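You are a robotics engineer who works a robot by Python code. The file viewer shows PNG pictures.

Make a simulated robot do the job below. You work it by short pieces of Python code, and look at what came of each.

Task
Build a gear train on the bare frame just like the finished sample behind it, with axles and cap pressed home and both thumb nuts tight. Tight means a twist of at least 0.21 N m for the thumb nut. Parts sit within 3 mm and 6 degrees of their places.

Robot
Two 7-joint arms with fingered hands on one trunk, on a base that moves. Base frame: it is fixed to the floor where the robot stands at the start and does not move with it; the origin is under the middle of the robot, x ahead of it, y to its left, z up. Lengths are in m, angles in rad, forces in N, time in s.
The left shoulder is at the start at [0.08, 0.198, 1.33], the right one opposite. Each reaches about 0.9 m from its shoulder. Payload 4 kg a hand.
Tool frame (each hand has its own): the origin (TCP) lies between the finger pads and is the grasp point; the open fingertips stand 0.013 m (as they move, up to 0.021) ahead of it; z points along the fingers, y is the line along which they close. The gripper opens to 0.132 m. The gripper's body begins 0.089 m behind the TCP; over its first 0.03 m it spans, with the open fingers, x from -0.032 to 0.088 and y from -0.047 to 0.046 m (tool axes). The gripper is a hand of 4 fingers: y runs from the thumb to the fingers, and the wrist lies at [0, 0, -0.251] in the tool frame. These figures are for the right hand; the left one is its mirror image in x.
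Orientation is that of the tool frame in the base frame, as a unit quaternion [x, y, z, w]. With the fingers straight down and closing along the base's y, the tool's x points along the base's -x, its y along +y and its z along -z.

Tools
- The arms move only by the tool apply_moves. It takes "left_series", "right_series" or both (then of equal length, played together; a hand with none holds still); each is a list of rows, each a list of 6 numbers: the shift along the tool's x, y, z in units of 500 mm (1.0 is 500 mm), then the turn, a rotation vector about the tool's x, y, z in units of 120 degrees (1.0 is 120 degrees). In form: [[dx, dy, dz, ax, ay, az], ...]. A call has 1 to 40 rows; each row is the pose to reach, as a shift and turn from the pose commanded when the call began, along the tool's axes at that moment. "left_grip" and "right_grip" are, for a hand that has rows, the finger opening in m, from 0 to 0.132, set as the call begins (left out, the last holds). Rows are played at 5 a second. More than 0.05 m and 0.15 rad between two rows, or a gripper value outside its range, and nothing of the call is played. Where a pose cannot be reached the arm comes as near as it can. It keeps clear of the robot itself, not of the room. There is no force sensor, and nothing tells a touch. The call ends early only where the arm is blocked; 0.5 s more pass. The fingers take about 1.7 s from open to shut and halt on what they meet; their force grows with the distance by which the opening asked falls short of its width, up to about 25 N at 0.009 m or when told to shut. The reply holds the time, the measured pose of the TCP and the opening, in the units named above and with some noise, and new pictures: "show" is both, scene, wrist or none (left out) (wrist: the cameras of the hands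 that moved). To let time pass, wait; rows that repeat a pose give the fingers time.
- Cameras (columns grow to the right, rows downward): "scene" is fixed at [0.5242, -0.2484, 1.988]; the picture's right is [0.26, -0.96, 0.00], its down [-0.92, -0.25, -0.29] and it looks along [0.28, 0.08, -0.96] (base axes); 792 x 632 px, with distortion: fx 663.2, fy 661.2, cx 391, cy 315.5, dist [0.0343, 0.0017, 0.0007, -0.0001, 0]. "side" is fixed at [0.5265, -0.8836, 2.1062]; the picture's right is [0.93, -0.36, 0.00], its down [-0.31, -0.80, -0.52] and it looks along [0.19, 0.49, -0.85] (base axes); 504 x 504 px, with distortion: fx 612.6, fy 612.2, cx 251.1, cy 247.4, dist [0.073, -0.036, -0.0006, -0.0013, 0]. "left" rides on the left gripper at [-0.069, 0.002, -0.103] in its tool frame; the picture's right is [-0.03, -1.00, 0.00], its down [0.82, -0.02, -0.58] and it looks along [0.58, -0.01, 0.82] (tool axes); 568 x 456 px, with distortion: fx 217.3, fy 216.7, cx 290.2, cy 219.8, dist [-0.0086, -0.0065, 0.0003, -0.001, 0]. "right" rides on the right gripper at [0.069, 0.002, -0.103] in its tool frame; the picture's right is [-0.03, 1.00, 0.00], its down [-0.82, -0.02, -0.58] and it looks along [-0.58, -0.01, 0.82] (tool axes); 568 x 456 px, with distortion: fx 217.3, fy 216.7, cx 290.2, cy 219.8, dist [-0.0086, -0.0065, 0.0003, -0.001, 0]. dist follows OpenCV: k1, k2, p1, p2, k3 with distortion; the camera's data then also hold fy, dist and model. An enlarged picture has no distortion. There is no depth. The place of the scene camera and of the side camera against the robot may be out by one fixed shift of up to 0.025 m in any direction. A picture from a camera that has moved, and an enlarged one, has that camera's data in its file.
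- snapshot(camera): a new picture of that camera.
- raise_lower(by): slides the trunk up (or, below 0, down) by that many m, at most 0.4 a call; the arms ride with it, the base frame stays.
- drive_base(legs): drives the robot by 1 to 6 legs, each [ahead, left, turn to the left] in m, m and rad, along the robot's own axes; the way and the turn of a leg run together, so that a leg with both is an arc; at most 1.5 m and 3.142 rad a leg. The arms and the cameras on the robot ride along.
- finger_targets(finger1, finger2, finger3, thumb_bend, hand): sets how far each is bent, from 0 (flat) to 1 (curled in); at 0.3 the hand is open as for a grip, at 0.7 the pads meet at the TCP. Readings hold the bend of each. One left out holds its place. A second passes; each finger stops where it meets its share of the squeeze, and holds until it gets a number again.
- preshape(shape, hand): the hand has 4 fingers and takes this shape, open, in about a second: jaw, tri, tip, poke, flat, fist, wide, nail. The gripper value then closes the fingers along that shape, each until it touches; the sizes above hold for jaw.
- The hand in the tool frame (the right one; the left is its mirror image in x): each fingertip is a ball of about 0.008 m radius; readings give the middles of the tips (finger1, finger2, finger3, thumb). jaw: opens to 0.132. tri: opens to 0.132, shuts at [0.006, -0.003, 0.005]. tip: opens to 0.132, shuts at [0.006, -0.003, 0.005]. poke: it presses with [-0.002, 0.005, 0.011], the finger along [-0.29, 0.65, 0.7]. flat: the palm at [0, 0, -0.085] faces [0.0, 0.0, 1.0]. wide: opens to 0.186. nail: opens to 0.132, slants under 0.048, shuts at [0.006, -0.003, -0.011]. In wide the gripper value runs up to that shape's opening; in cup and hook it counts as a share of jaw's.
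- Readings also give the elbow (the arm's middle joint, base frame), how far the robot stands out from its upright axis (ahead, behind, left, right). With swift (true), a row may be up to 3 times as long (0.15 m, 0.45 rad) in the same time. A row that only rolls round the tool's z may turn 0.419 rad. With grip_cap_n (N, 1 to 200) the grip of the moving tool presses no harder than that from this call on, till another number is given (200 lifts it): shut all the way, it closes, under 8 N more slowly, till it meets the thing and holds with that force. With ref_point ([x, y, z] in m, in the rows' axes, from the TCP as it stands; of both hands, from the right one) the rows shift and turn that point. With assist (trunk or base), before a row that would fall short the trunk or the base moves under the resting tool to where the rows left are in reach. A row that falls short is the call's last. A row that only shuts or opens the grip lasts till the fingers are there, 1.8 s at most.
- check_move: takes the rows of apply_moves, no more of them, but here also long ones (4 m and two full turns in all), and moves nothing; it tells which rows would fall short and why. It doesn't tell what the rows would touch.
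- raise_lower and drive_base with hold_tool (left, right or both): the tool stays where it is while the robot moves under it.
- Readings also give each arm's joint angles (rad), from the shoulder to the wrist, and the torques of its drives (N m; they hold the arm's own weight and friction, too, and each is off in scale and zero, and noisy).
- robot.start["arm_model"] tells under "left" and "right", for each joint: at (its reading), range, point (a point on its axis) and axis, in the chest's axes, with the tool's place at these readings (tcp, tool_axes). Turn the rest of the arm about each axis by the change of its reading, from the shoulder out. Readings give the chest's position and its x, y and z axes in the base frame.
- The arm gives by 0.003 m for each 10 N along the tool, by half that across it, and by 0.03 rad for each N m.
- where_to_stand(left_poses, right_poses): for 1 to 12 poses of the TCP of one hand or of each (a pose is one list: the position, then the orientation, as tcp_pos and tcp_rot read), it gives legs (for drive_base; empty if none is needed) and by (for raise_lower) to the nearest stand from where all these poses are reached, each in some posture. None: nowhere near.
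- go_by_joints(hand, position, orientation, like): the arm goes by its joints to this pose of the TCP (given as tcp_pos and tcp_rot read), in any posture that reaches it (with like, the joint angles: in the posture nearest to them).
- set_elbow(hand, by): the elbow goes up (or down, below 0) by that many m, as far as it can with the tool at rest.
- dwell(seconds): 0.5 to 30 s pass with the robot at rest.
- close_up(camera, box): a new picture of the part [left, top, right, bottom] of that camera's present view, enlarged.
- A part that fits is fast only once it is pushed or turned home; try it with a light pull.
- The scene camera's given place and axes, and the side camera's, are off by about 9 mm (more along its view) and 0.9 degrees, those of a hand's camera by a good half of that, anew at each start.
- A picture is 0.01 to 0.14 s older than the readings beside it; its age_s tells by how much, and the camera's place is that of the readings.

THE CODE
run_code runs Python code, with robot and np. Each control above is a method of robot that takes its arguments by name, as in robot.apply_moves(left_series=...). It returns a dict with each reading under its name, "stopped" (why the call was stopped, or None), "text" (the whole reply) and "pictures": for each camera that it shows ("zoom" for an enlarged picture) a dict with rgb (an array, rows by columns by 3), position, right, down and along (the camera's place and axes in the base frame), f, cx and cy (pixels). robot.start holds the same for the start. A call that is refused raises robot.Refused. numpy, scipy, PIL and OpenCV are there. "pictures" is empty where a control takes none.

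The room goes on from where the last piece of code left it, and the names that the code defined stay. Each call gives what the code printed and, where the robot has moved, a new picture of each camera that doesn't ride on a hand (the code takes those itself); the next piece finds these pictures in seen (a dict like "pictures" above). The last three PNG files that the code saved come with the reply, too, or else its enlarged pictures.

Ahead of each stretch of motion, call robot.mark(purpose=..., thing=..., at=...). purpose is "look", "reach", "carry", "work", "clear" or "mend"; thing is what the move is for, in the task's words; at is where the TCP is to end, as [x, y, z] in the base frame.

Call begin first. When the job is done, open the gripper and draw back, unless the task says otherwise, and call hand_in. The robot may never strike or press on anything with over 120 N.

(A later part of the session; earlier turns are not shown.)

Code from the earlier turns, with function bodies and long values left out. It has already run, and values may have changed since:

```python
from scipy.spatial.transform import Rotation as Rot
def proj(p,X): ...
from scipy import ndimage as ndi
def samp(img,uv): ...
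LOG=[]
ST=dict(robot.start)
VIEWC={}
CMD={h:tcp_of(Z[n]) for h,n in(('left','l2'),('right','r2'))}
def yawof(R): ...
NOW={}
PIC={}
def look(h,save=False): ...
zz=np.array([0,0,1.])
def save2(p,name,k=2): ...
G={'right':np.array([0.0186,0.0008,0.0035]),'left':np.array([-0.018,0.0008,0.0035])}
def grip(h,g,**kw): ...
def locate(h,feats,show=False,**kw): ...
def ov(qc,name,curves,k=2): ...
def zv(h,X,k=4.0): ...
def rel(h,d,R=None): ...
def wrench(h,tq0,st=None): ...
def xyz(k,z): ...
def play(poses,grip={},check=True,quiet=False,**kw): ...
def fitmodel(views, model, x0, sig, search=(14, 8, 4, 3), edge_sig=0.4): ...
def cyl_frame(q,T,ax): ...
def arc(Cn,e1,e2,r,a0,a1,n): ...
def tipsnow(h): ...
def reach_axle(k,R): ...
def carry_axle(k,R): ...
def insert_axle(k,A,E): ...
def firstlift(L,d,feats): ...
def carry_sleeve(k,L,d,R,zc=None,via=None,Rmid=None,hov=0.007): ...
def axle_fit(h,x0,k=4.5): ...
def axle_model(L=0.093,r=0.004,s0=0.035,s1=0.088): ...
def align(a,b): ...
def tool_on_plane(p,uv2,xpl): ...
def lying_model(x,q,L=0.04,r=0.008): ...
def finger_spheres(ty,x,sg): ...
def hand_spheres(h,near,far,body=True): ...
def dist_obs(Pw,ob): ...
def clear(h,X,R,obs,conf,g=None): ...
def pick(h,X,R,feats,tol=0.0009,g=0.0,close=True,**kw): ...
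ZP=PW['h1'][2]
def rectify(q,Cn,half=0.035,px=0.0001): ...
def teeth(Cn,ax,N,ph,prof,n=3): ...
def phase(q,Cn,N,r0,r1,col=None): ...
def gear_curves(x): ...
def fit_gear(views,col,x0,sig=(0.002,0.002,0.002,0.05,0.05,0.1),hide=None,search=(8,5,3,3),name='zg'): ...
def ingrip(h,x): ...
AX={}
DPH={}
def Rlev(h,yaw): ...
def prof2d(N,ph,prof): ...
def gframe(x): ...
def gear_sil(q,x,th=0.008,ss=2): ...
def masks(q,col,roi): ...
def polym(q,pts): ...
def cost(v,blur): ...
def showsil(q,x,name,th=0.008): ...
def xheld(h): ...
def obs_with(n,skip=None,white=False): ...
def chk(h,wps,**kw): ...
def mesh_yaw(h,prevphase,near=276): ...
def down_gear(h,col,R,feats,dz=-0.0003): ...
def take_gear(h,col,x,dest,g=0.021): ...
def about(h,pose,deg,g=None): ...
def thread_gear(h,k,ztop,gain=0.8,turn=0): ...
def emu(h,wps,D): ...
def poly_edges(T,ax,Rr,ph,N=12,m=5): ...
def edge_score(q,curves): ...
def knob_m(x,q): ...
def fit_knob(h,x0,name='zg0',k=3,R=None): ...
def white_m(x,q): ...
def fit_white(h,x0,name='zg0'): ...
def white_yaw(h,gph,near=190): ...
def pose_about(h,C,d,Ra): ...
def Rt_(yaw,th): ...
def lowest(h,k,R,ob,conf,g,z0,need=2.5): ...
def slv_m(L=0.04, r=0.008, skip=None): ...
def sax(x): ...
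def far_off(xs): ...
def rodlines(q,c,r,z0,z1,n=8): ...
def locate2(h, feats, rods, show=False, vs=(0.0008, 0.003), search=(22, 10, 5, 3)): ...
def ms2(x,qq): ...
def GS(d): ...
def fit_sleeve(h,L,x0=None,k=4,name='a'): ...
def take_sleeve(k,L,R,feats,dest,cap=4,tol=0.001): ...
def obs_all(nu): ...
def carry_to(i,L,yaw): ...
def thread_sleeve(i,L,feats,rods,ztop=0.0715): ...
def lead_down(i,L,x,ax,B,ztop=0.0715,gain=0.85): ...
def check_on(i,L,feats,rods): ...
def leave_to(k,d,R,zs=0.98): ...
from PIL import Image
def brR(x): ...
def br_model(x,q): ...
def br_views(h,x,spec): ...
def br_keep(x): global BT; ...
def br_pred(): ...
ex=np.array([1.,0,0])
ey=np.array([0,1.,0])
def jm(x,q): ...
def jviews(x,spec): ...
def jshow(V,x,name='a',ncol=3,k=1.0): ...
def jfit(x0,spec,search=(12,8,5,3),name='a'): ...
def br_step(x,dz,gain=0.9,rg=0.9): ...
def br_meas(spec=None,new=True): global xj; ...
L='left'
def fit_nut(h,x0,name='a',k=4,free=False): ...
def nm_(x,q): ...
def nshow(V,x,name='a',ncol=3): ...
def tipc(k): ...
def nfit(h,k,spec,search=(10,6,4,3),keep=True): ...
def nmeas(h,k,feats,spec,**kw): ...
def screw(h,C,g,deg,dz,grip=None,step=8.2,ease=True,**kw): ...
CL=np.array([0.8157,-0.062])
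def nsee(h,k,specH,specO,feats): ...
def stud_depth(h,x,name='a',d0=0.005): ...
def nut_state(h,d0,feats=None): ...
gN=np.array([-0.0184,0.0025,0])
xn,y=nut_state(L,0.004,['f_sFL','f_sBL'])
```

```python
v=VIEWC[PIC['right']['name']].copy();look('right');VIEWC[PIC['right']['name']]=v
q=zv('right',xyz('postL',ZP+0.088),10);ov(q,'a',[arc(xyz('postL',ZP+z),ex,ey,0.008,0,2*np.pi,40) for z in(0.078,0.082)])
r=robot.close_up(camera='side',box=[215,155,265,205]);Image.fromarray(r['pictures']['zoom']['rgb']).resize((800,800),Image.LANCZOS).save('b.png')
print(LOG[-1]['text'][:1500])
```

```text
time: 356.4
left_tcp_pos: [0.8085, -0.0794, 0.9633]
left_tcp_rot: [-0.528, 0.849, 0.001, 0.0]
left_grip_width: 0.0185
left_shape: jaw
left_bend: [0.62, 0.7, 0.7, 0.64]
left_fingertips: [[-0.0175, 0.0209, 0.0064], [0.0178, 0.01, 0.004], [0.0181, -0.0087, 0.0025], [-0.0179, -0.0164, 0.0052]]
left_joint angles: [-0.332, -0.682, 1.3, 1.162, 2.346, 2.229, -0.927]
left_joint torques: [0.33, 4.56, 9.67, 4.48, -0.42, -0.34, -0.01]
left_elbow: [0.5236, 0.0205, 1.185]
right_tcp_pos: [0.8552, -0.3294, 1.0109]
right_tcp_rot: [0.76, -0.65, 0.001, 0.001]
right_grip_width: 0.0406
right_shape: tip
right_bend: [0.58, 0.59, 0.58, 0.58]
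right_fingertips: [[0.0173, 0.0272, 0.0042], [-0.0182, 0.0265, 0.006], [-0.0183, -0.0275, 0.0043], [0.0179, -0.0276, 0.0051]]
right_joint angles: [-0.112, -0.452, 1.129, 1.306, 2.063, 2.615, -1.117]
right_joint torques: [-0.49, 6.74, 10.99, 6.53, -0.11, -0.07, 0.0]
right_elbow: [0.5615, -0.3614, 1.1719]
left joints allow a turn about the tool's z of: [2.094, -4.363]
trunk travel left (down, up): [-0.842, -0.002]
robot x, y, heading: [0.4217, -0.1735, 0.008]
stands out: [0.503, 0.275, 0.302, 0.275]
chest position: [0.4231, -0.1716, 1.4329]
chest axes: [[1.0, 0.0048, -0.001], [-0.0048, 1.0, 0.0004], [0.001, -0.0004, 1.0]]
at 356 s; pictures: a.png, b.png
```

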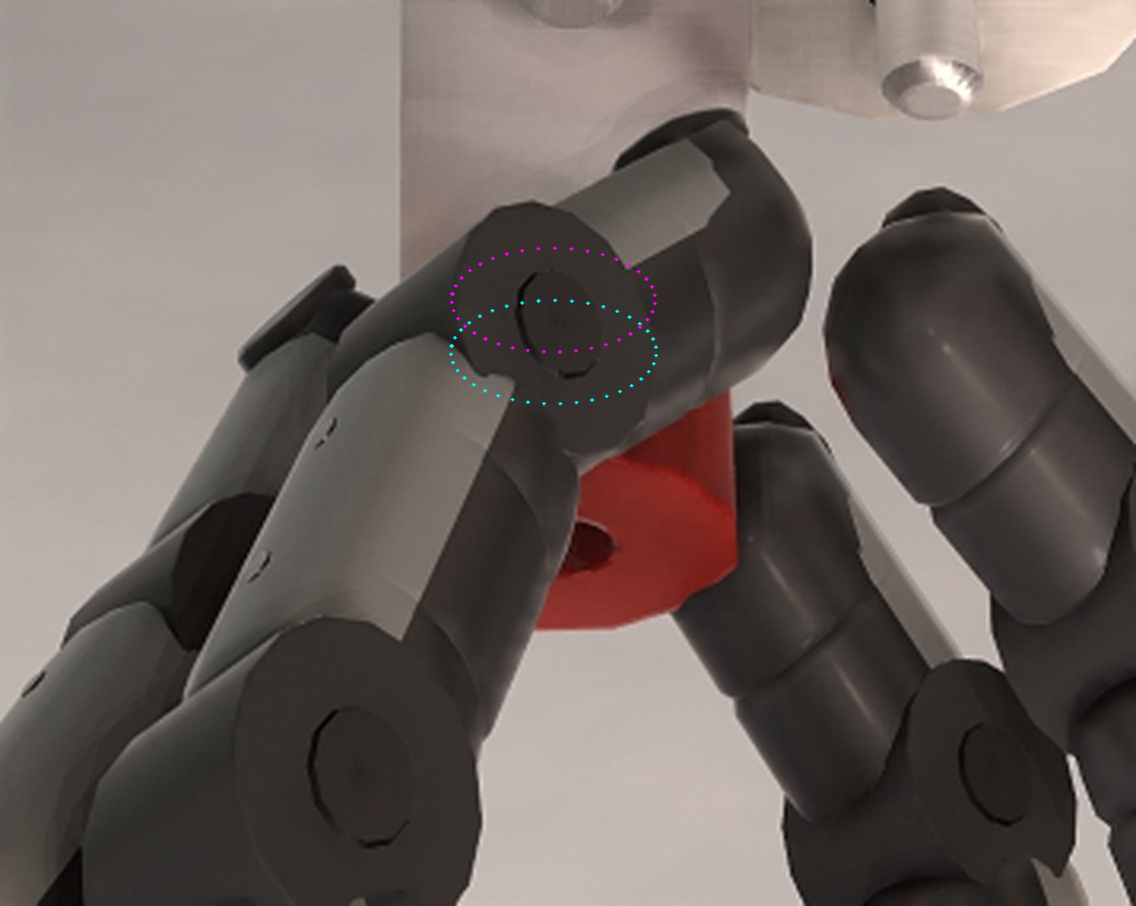

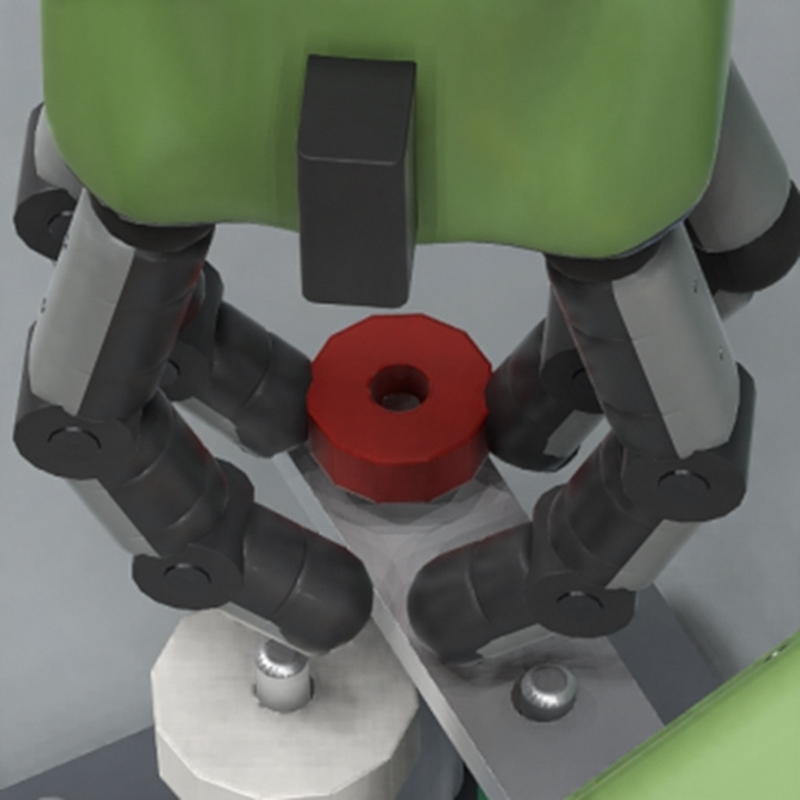

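```python
tq1=np.array(ST['left_joint torques'])
play({L:[rel(L,-0.0012*zz),rel(L,-0.0025*zz)]});print('F',wrench(L,tq1).round(1))
xn,y=nut_state(L,0.004,['f_sFL','f_sBL'])
v=VIEWC[PIC['right']['name']].copy();look('right');VIEWC[PIC['right']['name']]=v
q=zv('right',xyz('postL',ZP+0.088),10);ov(q,'a',[arc(xyz('postL',ZP+z),ex,ey,0.0043,0,2*np.pi,40) for z in(0.093,0.097)])
```

```text
left l238 tcp [ 0.8112 -0.0803  0.9616] yaw 243.77 err mm [ 1.3 -0.7  2.6] mrad [ 5.2 -1.4 -4. ] grip 0.0187 q [-0.332, -0.679, 1.295, 1.161, 2.347, 2.224, -0.922] tq [0.08, 3.76, 8.77, 4.01, -0.63, -0.64, 0.01]
F [ 0.3 -0.  -2.3]
{'f_sFL': (-0.3, -0.7), 'f_sBL': (0.2, -0.9)}
pnp l238 2 [-0.33 -0.8   0.54  1.31  0.49 -1.81] res 0.2
true [ 0.8111 -0.0798  0.9607] yaw 243.87 tilt [1.3 6.6]
nut [ 0.816  -0.0625  0.9639] tilt [-0.1 -0.2] corner 26.3 0.24 tool [-17.67   3.18  -3.11]
dph -7.5 tq7 0.01
357.3 0.0187 [0.62, 0.72, 0.72, 0.64] [[-18.3, 21.4, 4.9], [18.0, 6.9, 0.8], [18.2, -6.5, 0.9], [-18.2, -16.3, 4.2]]
stud top under nut top 4.82 r 3.03 side -0.04 res 0.03
at 357 s; pictures: scene, side, tmp_ov.png, b.png, a.png
```

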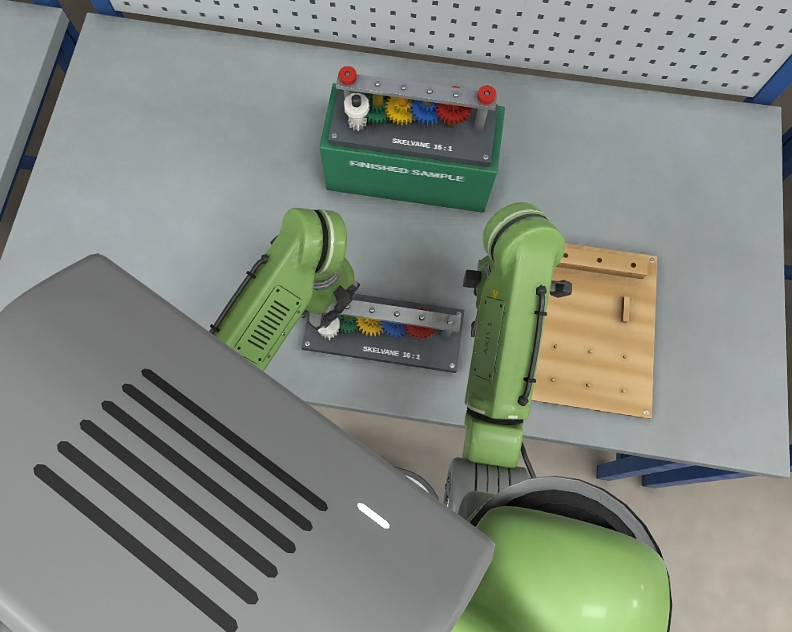

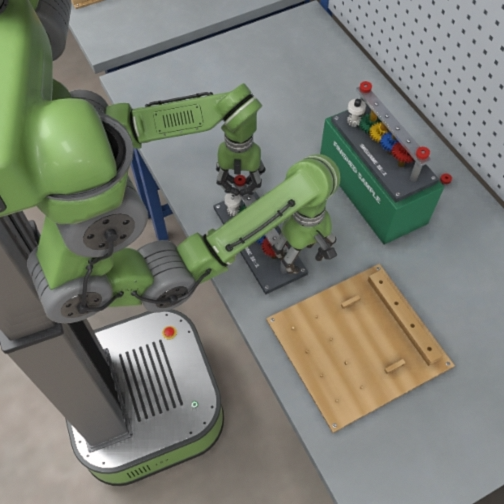

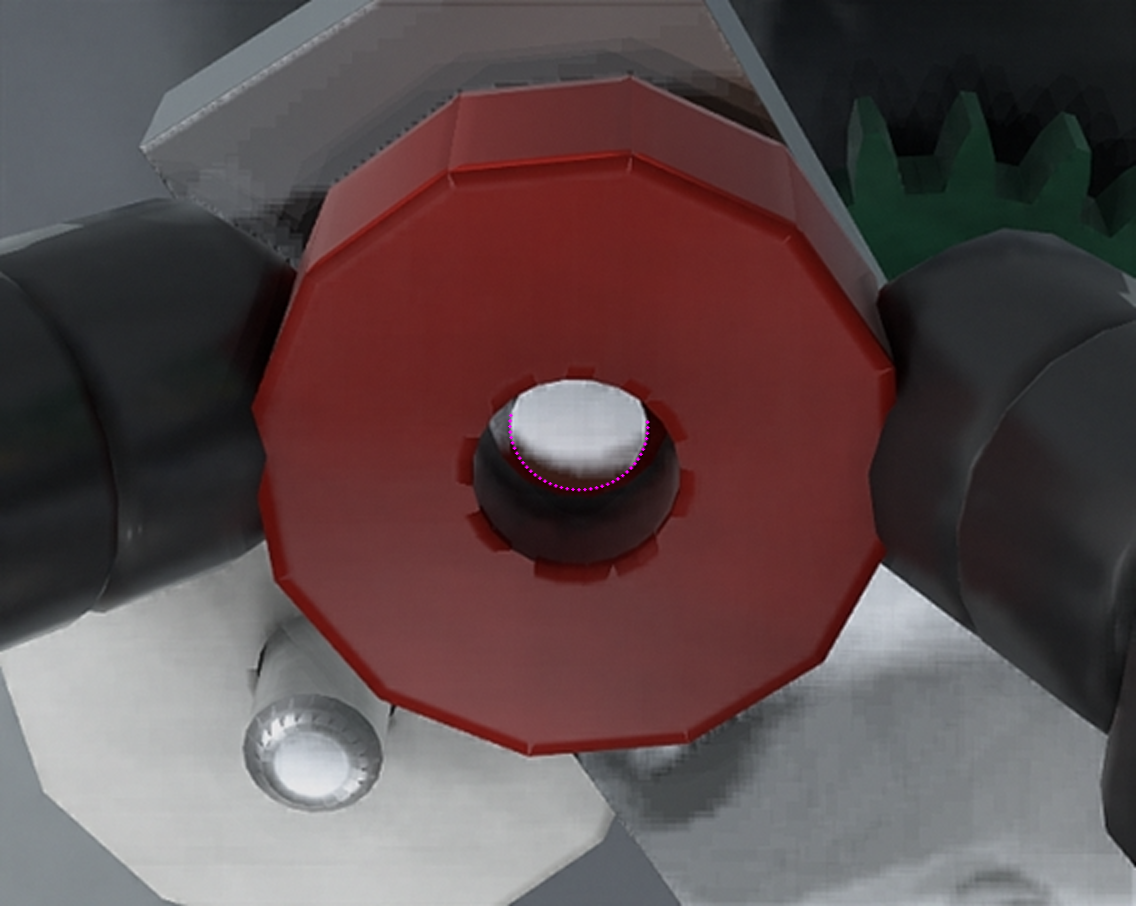

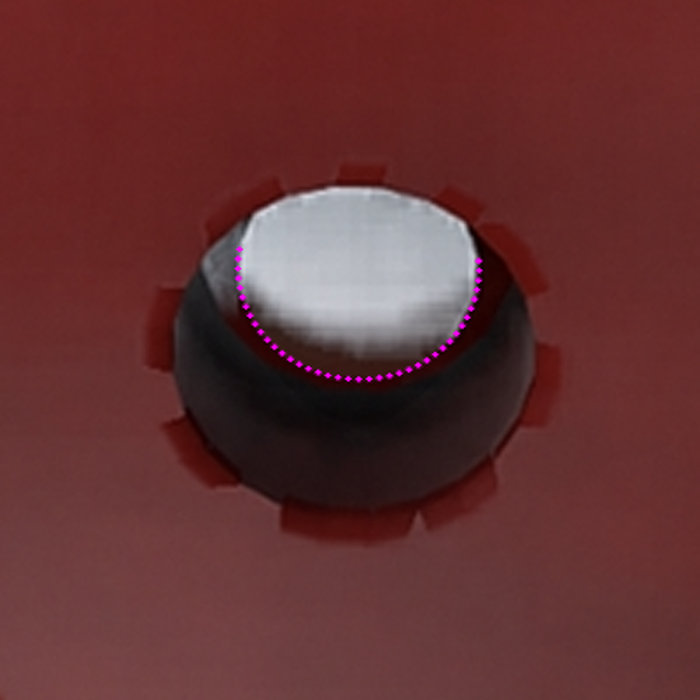

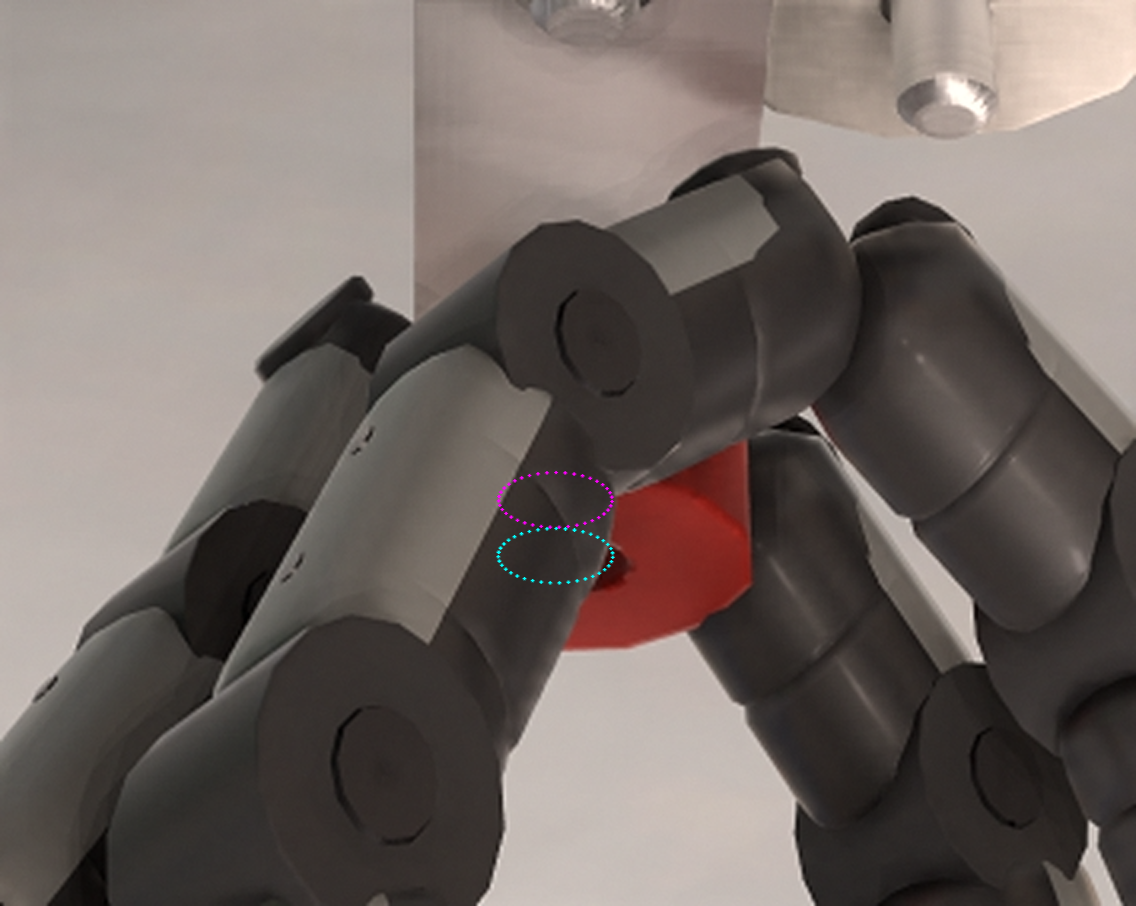

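```python
gN=np.array([-0.0182,0.0028,0])
screw(L,CL,gN,108,0.0);save2(PIC[L],'L',2)
xn,y=nut_state(L,0.004,['f_sFL','f_sBL']);print(ST["left joints allow a turn about the tool's z of"])
v=VIEWC[PIC['right']['name']].copy();look('right');VIEWC[PIC['right']['name']]=v
q=zv('right',xyz('postL',ZP+0.088),10);ov(q,'a',[arc(xyz('postL',ZP+z),ex,ey,r,0,2*np.pi,40) for z,r in((0.078,0.0047),(0.097,0.0043))])
```

```text
left l240 tcp [ 0.8023 -0.0512  0.9616] yaw 136.08 err mm [1.7 0.2 2.6] mrad [-2.1 -3.6  1.4] grip 0.0184 q [-0.25, -0.866, 1.515, 1.045, 2.435, 2.084, -2.801] tq [-0.59, 2.47, 8.5, 3.91, -0.25, -0.09, 0.0]
{'f_sBL': (0.5, -0.0)}
pnp l240 1 [ 0.19  0.2   0.14 -0.69  0.58  0.1 ] res 0.0
true [ 0.8019 -0.0512  0.9617] yaw 136.10 tilt [ 2.8 -2. ]
nut [ 0.8164 -0.0621  0.965 ] tilt [ 0.5 -0.4] corner 9.7 0.23 tool [-18.05   2.11  -3.26]
dph -6.4 tq7 0.0
360.8 0.0184 [0.63, 0.71, 0.71, 0.64] [[-18.0, 20.2, 4.9], [18.1, 7.0, 2.6], [18.2, -6.5, 0.9], [-18.7, -17.0, 5.1]]
stud top under nut top 4.25 r 3.01 side 0.00 res 0.19
[0.175, -6.283]
at 361 s; pictures: scene, side, tmp_ov.png, b.png, a.png
```

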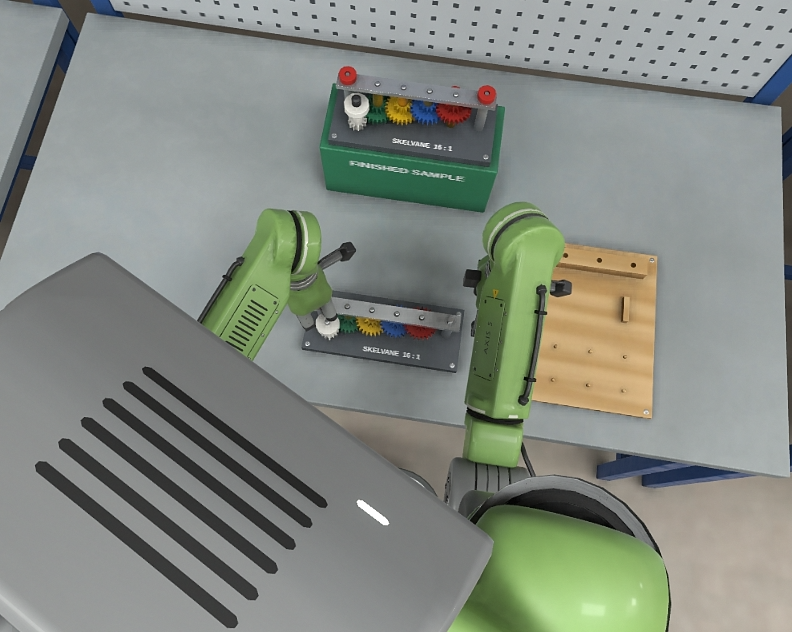

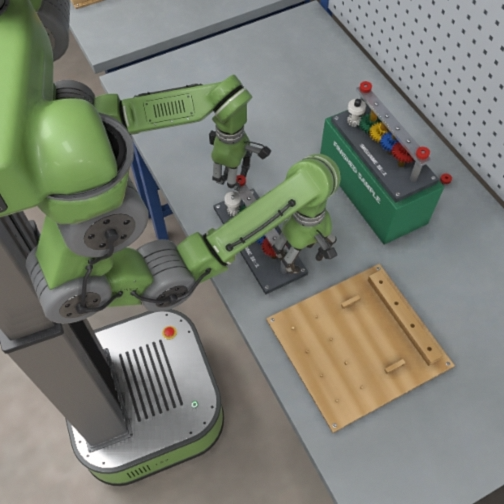

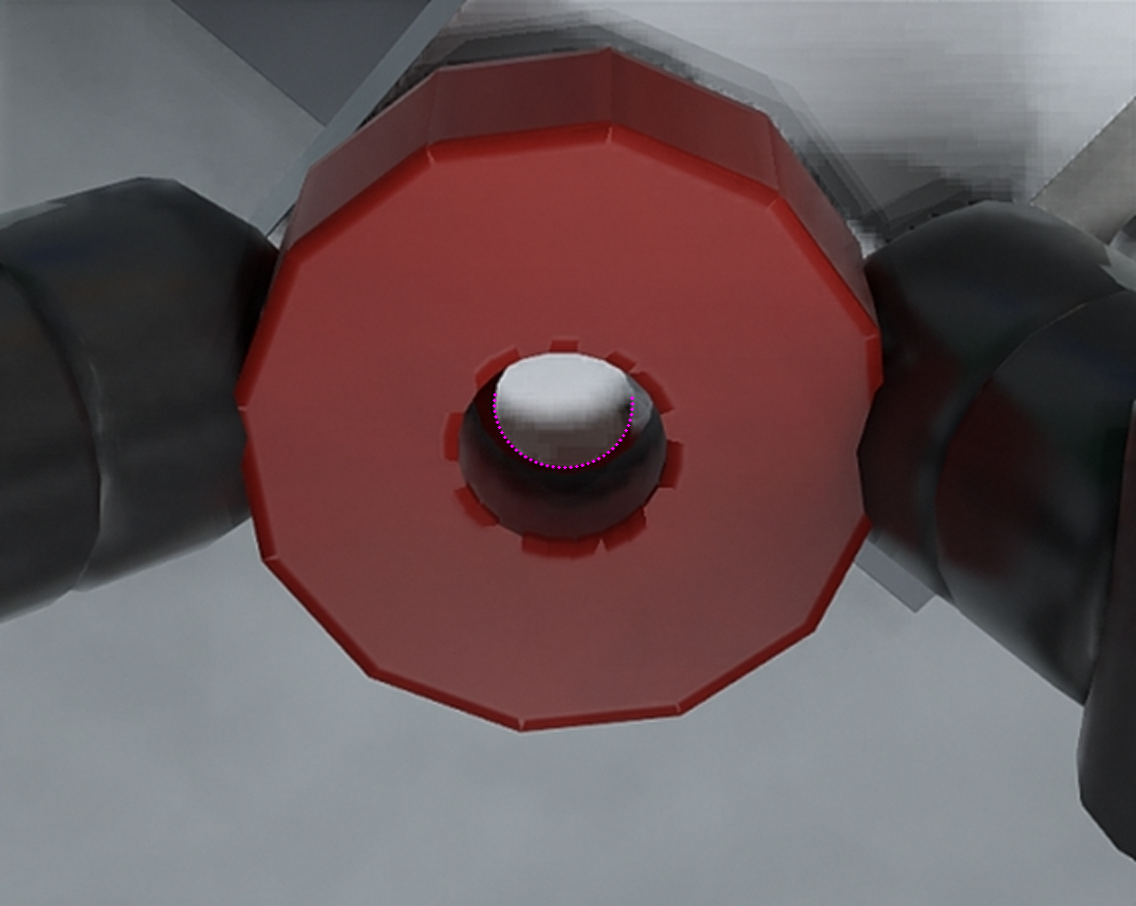

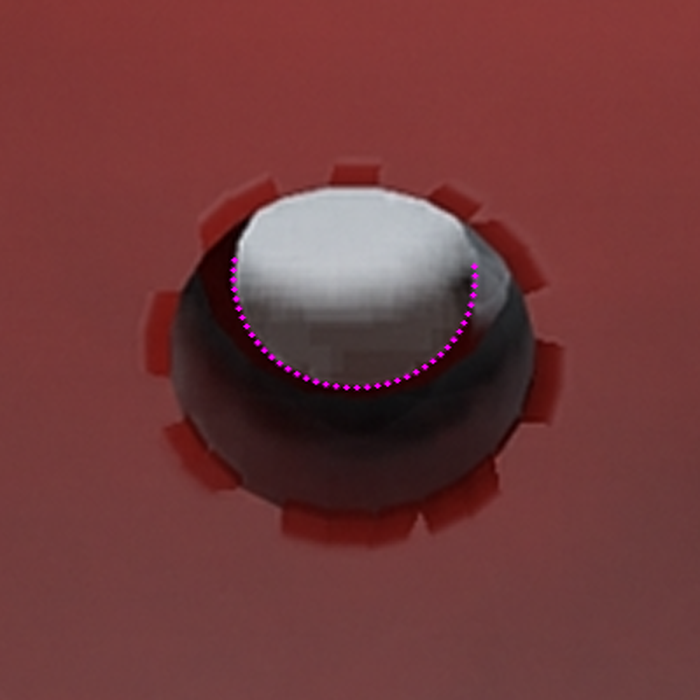

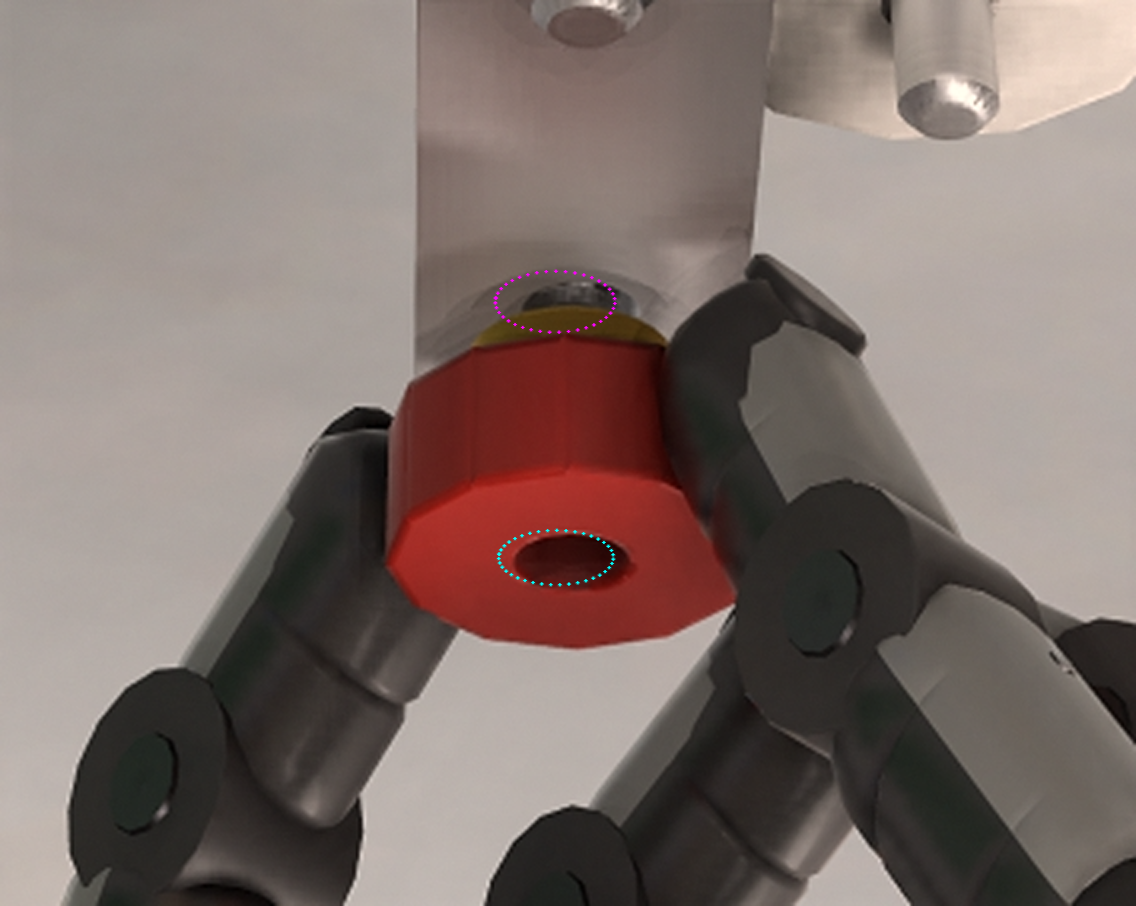

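```python
def rows(h,ps):
    P0,R0=CMD[h];out=[];prev=np.zeros(3)
    for P,R in ps:
        rv=Rot.from_matrix(R0.T@R).as_rotvec();a=np.linalg.norm(rv)
        if a>1e-9:
            c=[rv*(1+2*np.pi*k/a) for k in(-2,-1,0,1)];rv=min(c,key=lambda t:np.linalg.norm(t-prev))
        prev=rv;out.append(np.r_[R0.T@(np.array(P)-P0)/0.5,rv/np.radians(120)])
    return out
def roll(pose,deg,step=23.5):
    P,R=pose;n=int(np.ceil(abs(deg)/step))+1;sp=np.ones(n);sp[0]=sp[-1]=0.5
    return [(P,Rot.from_euler('z',-deg*t,degrees=True).as_matrix()@R) for t in np.cumsum(sp)/sp.sum()]
P0,R0=CMD[L];Pc=np.r_[CL,ZP+0.0937];Rz=lambda d:Rot.from_euler('z',d,degrees=True).as_matrix()
ps=[(P0+[0,0,0.002],R0),(np.r_[(P0[:2]+CL)/2,Pc[2]],Rz(8)@R0),(Pc,Rz(16)@R0)];ps+=roll(ps[-1],-322)
print(len(ps),robot.check_move(left_series=[[float(t) for t in r] for r in rows(L,ps)])['text'].split('\n')[0])
print(np.round(rows(L,ps),3))
```

```text
18 every row is in reach
[[ 0.     0.    -0.004  0.     0.     0.   ]
 [-0.018  0.003 -0.006  0.     0.    -0.067]
 [-0.036  0.006 -0.006  0.     0.    -0.133]
 [-0.036  0.006 -0.006  0.     0.    -0.229]
 [-0.036  0.006 -0.006  0.     0.    -0.421]
 [-0.036  0.006 -0.006  0.     0.    -0.613]
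 [-0.036  0.006 -0.006 -0.    -0.    -0.804]
 [-0.036  0.006 -0.006 -0.    -0.    -0.996]
 [-0.036  0.006 -0.006 -0.    -0.    -1.188]
 [-0.036  0.006 -0.006 -0.    -0.    -1.379]
 [-0.036  0.006 -0.006 -0.    -0.    -1.571]
 [-0.036  0.006 -0.006 -0.    -0.    -1.762]
 [-0.036  0.006 -0.006 -0.    -0.    -1.954]
 [-0.036  0.006 -0.006 -0.    -0.    -2.146]
 [-0.036  0.006 -0.006 -0.    -0.    -2.338]
 [-0.036  0.006 -0.006 -0.    -0.    -2.529]
 [-0.036  0.006 -0.006 -0.    -0.    -2.721]
 [-0.036  0.006 -0.006 -0.    -0.    -2.817]]
at 361 s; pictures: scene, side
```

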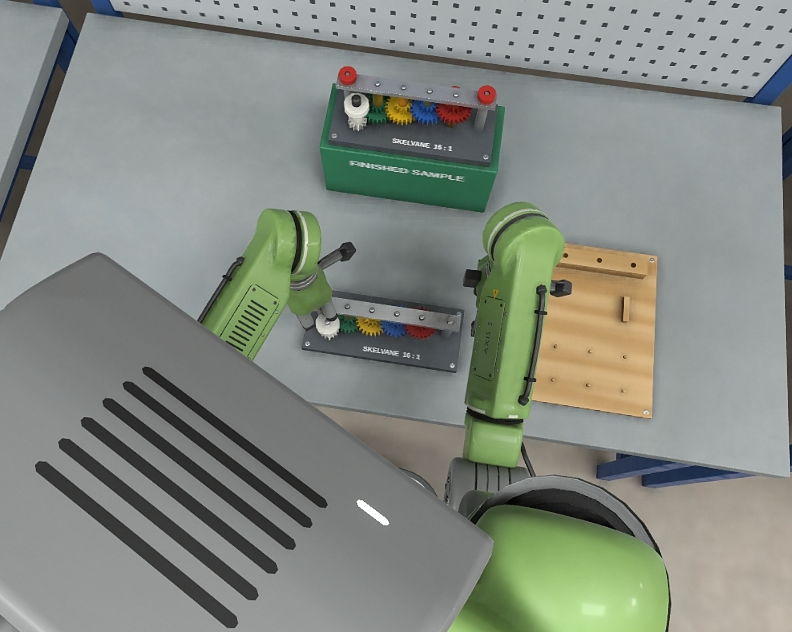

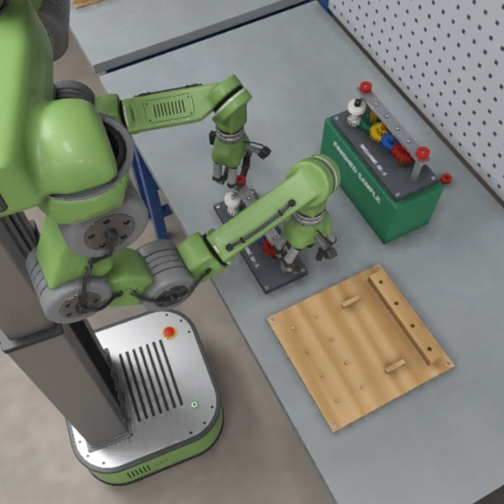

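```python
robot.mark(purpose='work',thing='thumb nut',at=list(Pc))
grip(L,0.034,grip_cap_n=200)
play({L:ps});locate(L,['f_sFL','f_sBL']);save2(PIC[L],'L',2)
def nut_free(h,k,z,ph,d0):
    x=fit_nut(h,np.r_[xyz(k,ZP+z),0,0,np.radians(ph),0.0141],name='tmp_ov');print('dph %.1f'%((np.degrees(x[5])-yawof(NOW[h][1])+15)%30-15),'tq7',ST[h+'_joint torques'][6]);tipsnow(h)
    return x,stud_depth(h,x,'b',d0)
xn,y=nut_free(L,'postL',0.096,9.7,0.0042);print(ST["left joints allow a turn about the tool's z of"])
```

```text
left l242 tcp [ 0.8006 -0.0509  0.9602] yaw 136.22 err mm [-0.   0.5  1.2] mrad [-1.9  0.1  3.9] grip 0.0343 q [-0.25, -0.867, 1.513, 1.044, 2.435, 2.084, -2.8] tq [-0.88, 3.52, 10.29, 5.1, 0.04, -0.03, 0.02]
left l243 tcp [ 0.8157 -0.0617  0.9635] yaw 113.93 err mm [-0.   0.3  1.6] mrad [ 4.1  2.6 -1.2] grip 0.0345 q [-0.272, -0.267, 0.548, 1.74, 1.965, 2.728, 2.653] tq [-1.03, 5.03, 8.56, 4.87, -0.05, 0.03, -0.02]
{'f_sBL': (-0.4, -0.2)}
pnp l243 1 [-0.25  0.02 -0.05 -0.02 -0.75 -0.22] res 0.0
true [ 0.816  -0.0616  0.9636] yaw 113.91 tilt [-2.   4.4]
nut [ 0.8161 -0.0626  0.9653] tilt [ 0.4 -1. ] corner 9.5 0.21 tool [-0.99 -0.36 -1.75]
dph -14.5 tq7 -0.02
366.3 0.0345 [0.59, 0.6, 0.6, 0.59] [[-17.8, 24.6, 5.2], [17.8, 25.1, 5.2], [17.3, -25.3, 4.9], [-18.9, -25.7, 4.4]]
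stud top under nut top 4.19 r 2.97 side 0.01 res 0.19
[6.109, -0.349]
at 366 s; pictures: scene, side, L.png, tmp_ov.png, b.png
```

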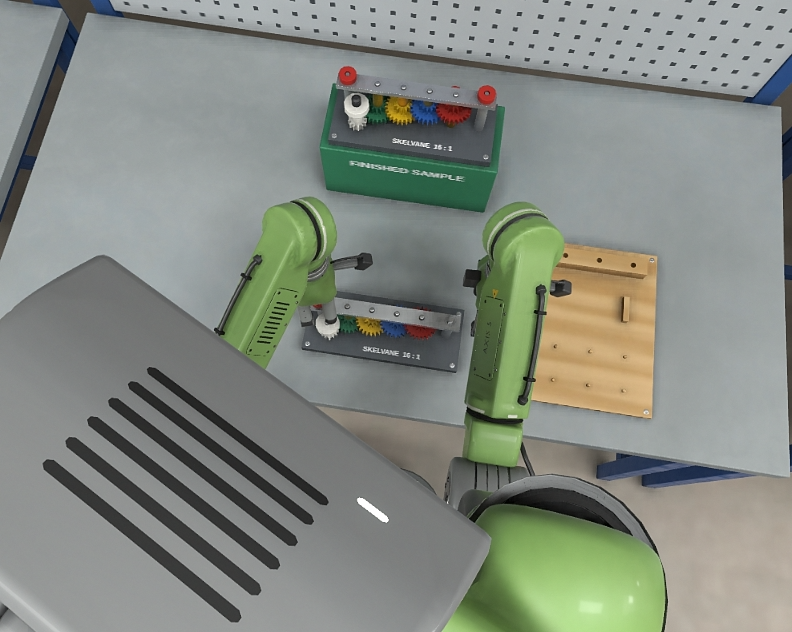

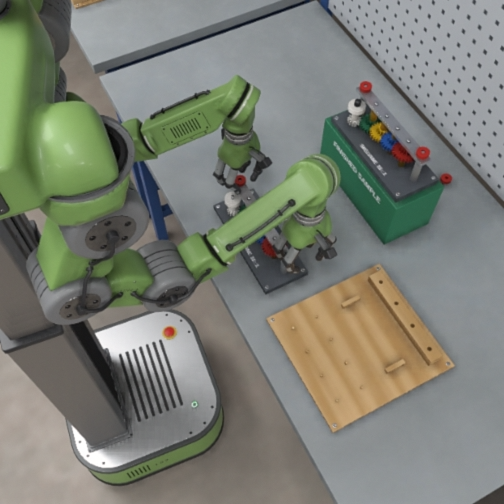

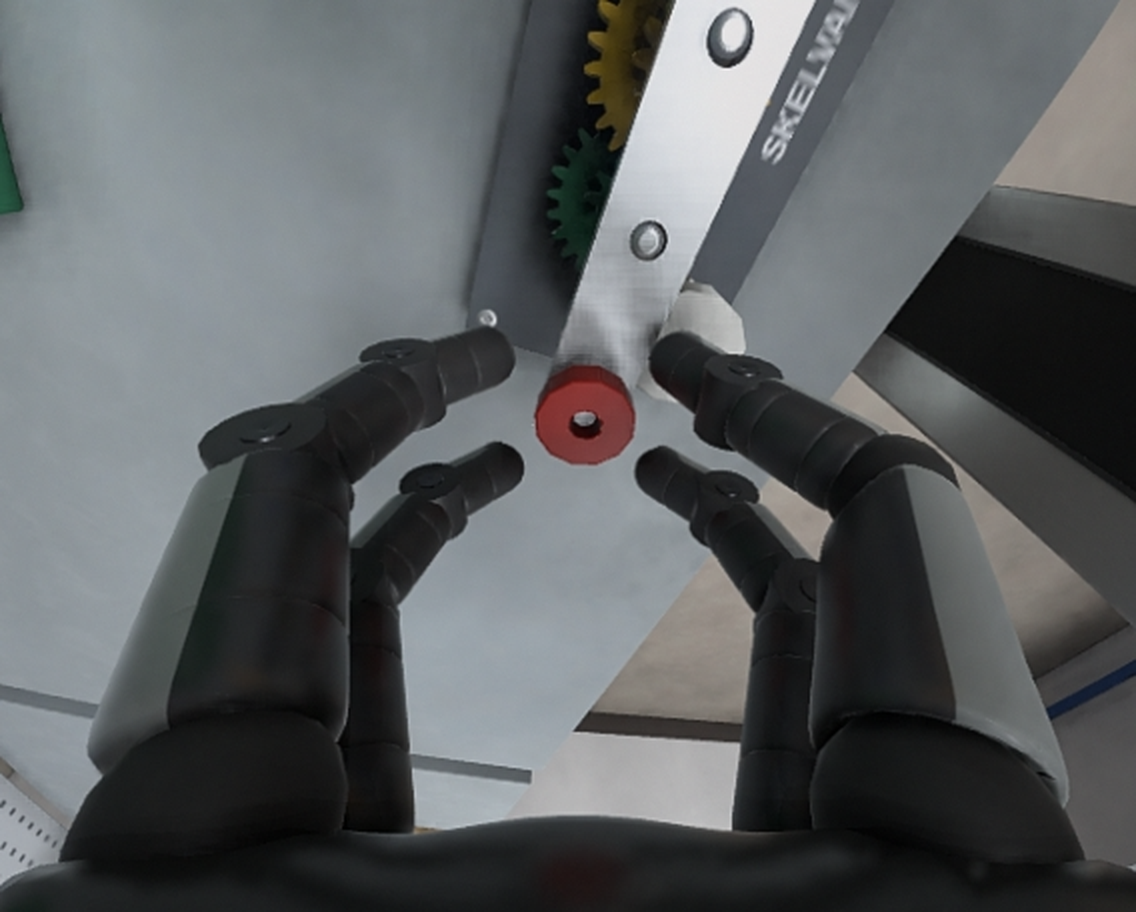

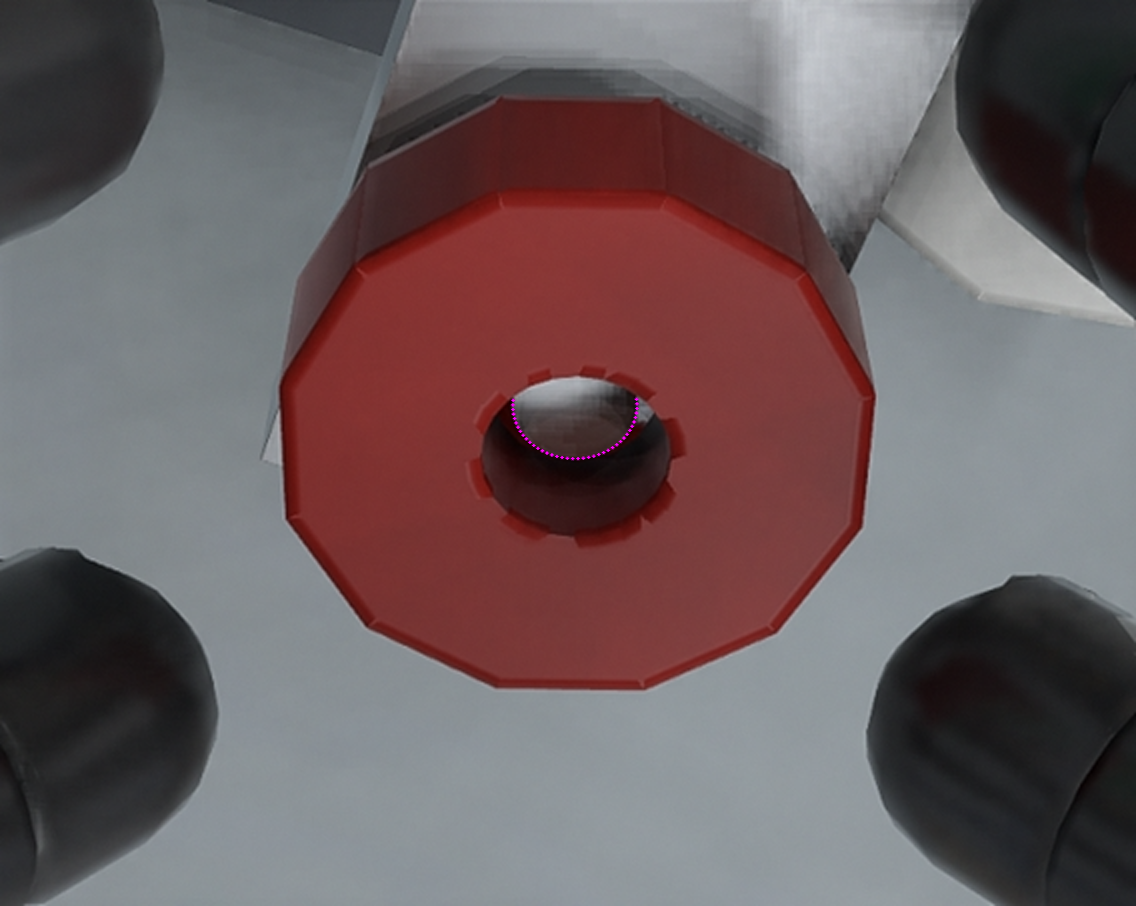

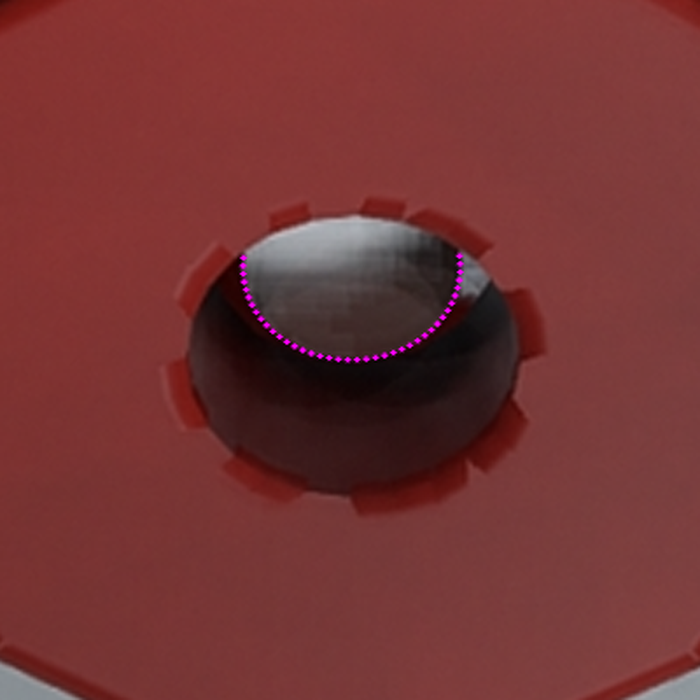

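```python
grip(L,0.0);tipsnow(L)
p1=rel(L,-0.0015*zz)
play({L:[p1]+roll(p1,165)});locate(L,['f_sFL','f_sBL']);save2(PIC[L],'L',2)
xn,y=nut_free(L,'postL',0.0955,(9.5-165)%30,0.0035)
```

```text
left l244 tcp [ 0.8171 -0.0627  0.9594] yaw 113.74 err mm [ 1.4 -0.7 -2.6] mrad [ 3.   4.2 -4.6] grip 0.0 q [-0.274, -0.262, 0.534, 1.744, 1.976, 2.716, 2.662] tq [-0.92, 5.84, 9.23, 5.52, -0.06, -0.09, 0.03]
368.2 0.0 [0.72, 0.73, 0.72, 0.7] [[-18.0, 4.2, 3.9], [17.8, 1.8, 3.6], [17.8, -4.0, 4.2], [-20.2, -2.5, 3.9]]
left l245 tcp [ 0.8159 -0.0626  0.9596] yaw 308.52 err mm [ 0.2 -0.6 -0.8] mrad [-5.8  4.  -8.3] grip 0.0 q [-0.271, -0.524, 1.005, 1.408, 2.222, 2.423, 0.014] tq [0.53, 4.61, 10.07, 5.08, -1.32, -0.64, -0.01]
{'f_sFL': (-1.0, -0.6), 'f_sBL': (-0.5, -0.7)}
pnp l245 2 [ 0.67 -0.31  0.97  0.26  2.18 -1.02] res 0.3
true [ 0.8168 -0.0622  0.9586] yaw 308.64 tilt [-3.3 -4.8]
nut [ 0.8165 -0.0626  0.9628] tilt [-0.6 -0.4] corner 0.9 0.4 tool [ 0.2   0.45 -4.14]
dph -7.7 tq7 -0.01
370.7 0.0 [0.71, 0.73, 0.71, 0.72] [[-18.7, 5.7, 5.2], [18.3, 0.2, 2.4], [17.8, -5.2, 5.3], [-20.2, -0.3, 1.6]]
stud top under nut top 3.89 r 2.97 side -0.08 res 0.02
at 371 s; pictures: scene, side, L.png, tmp_ov.png, b.png
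```

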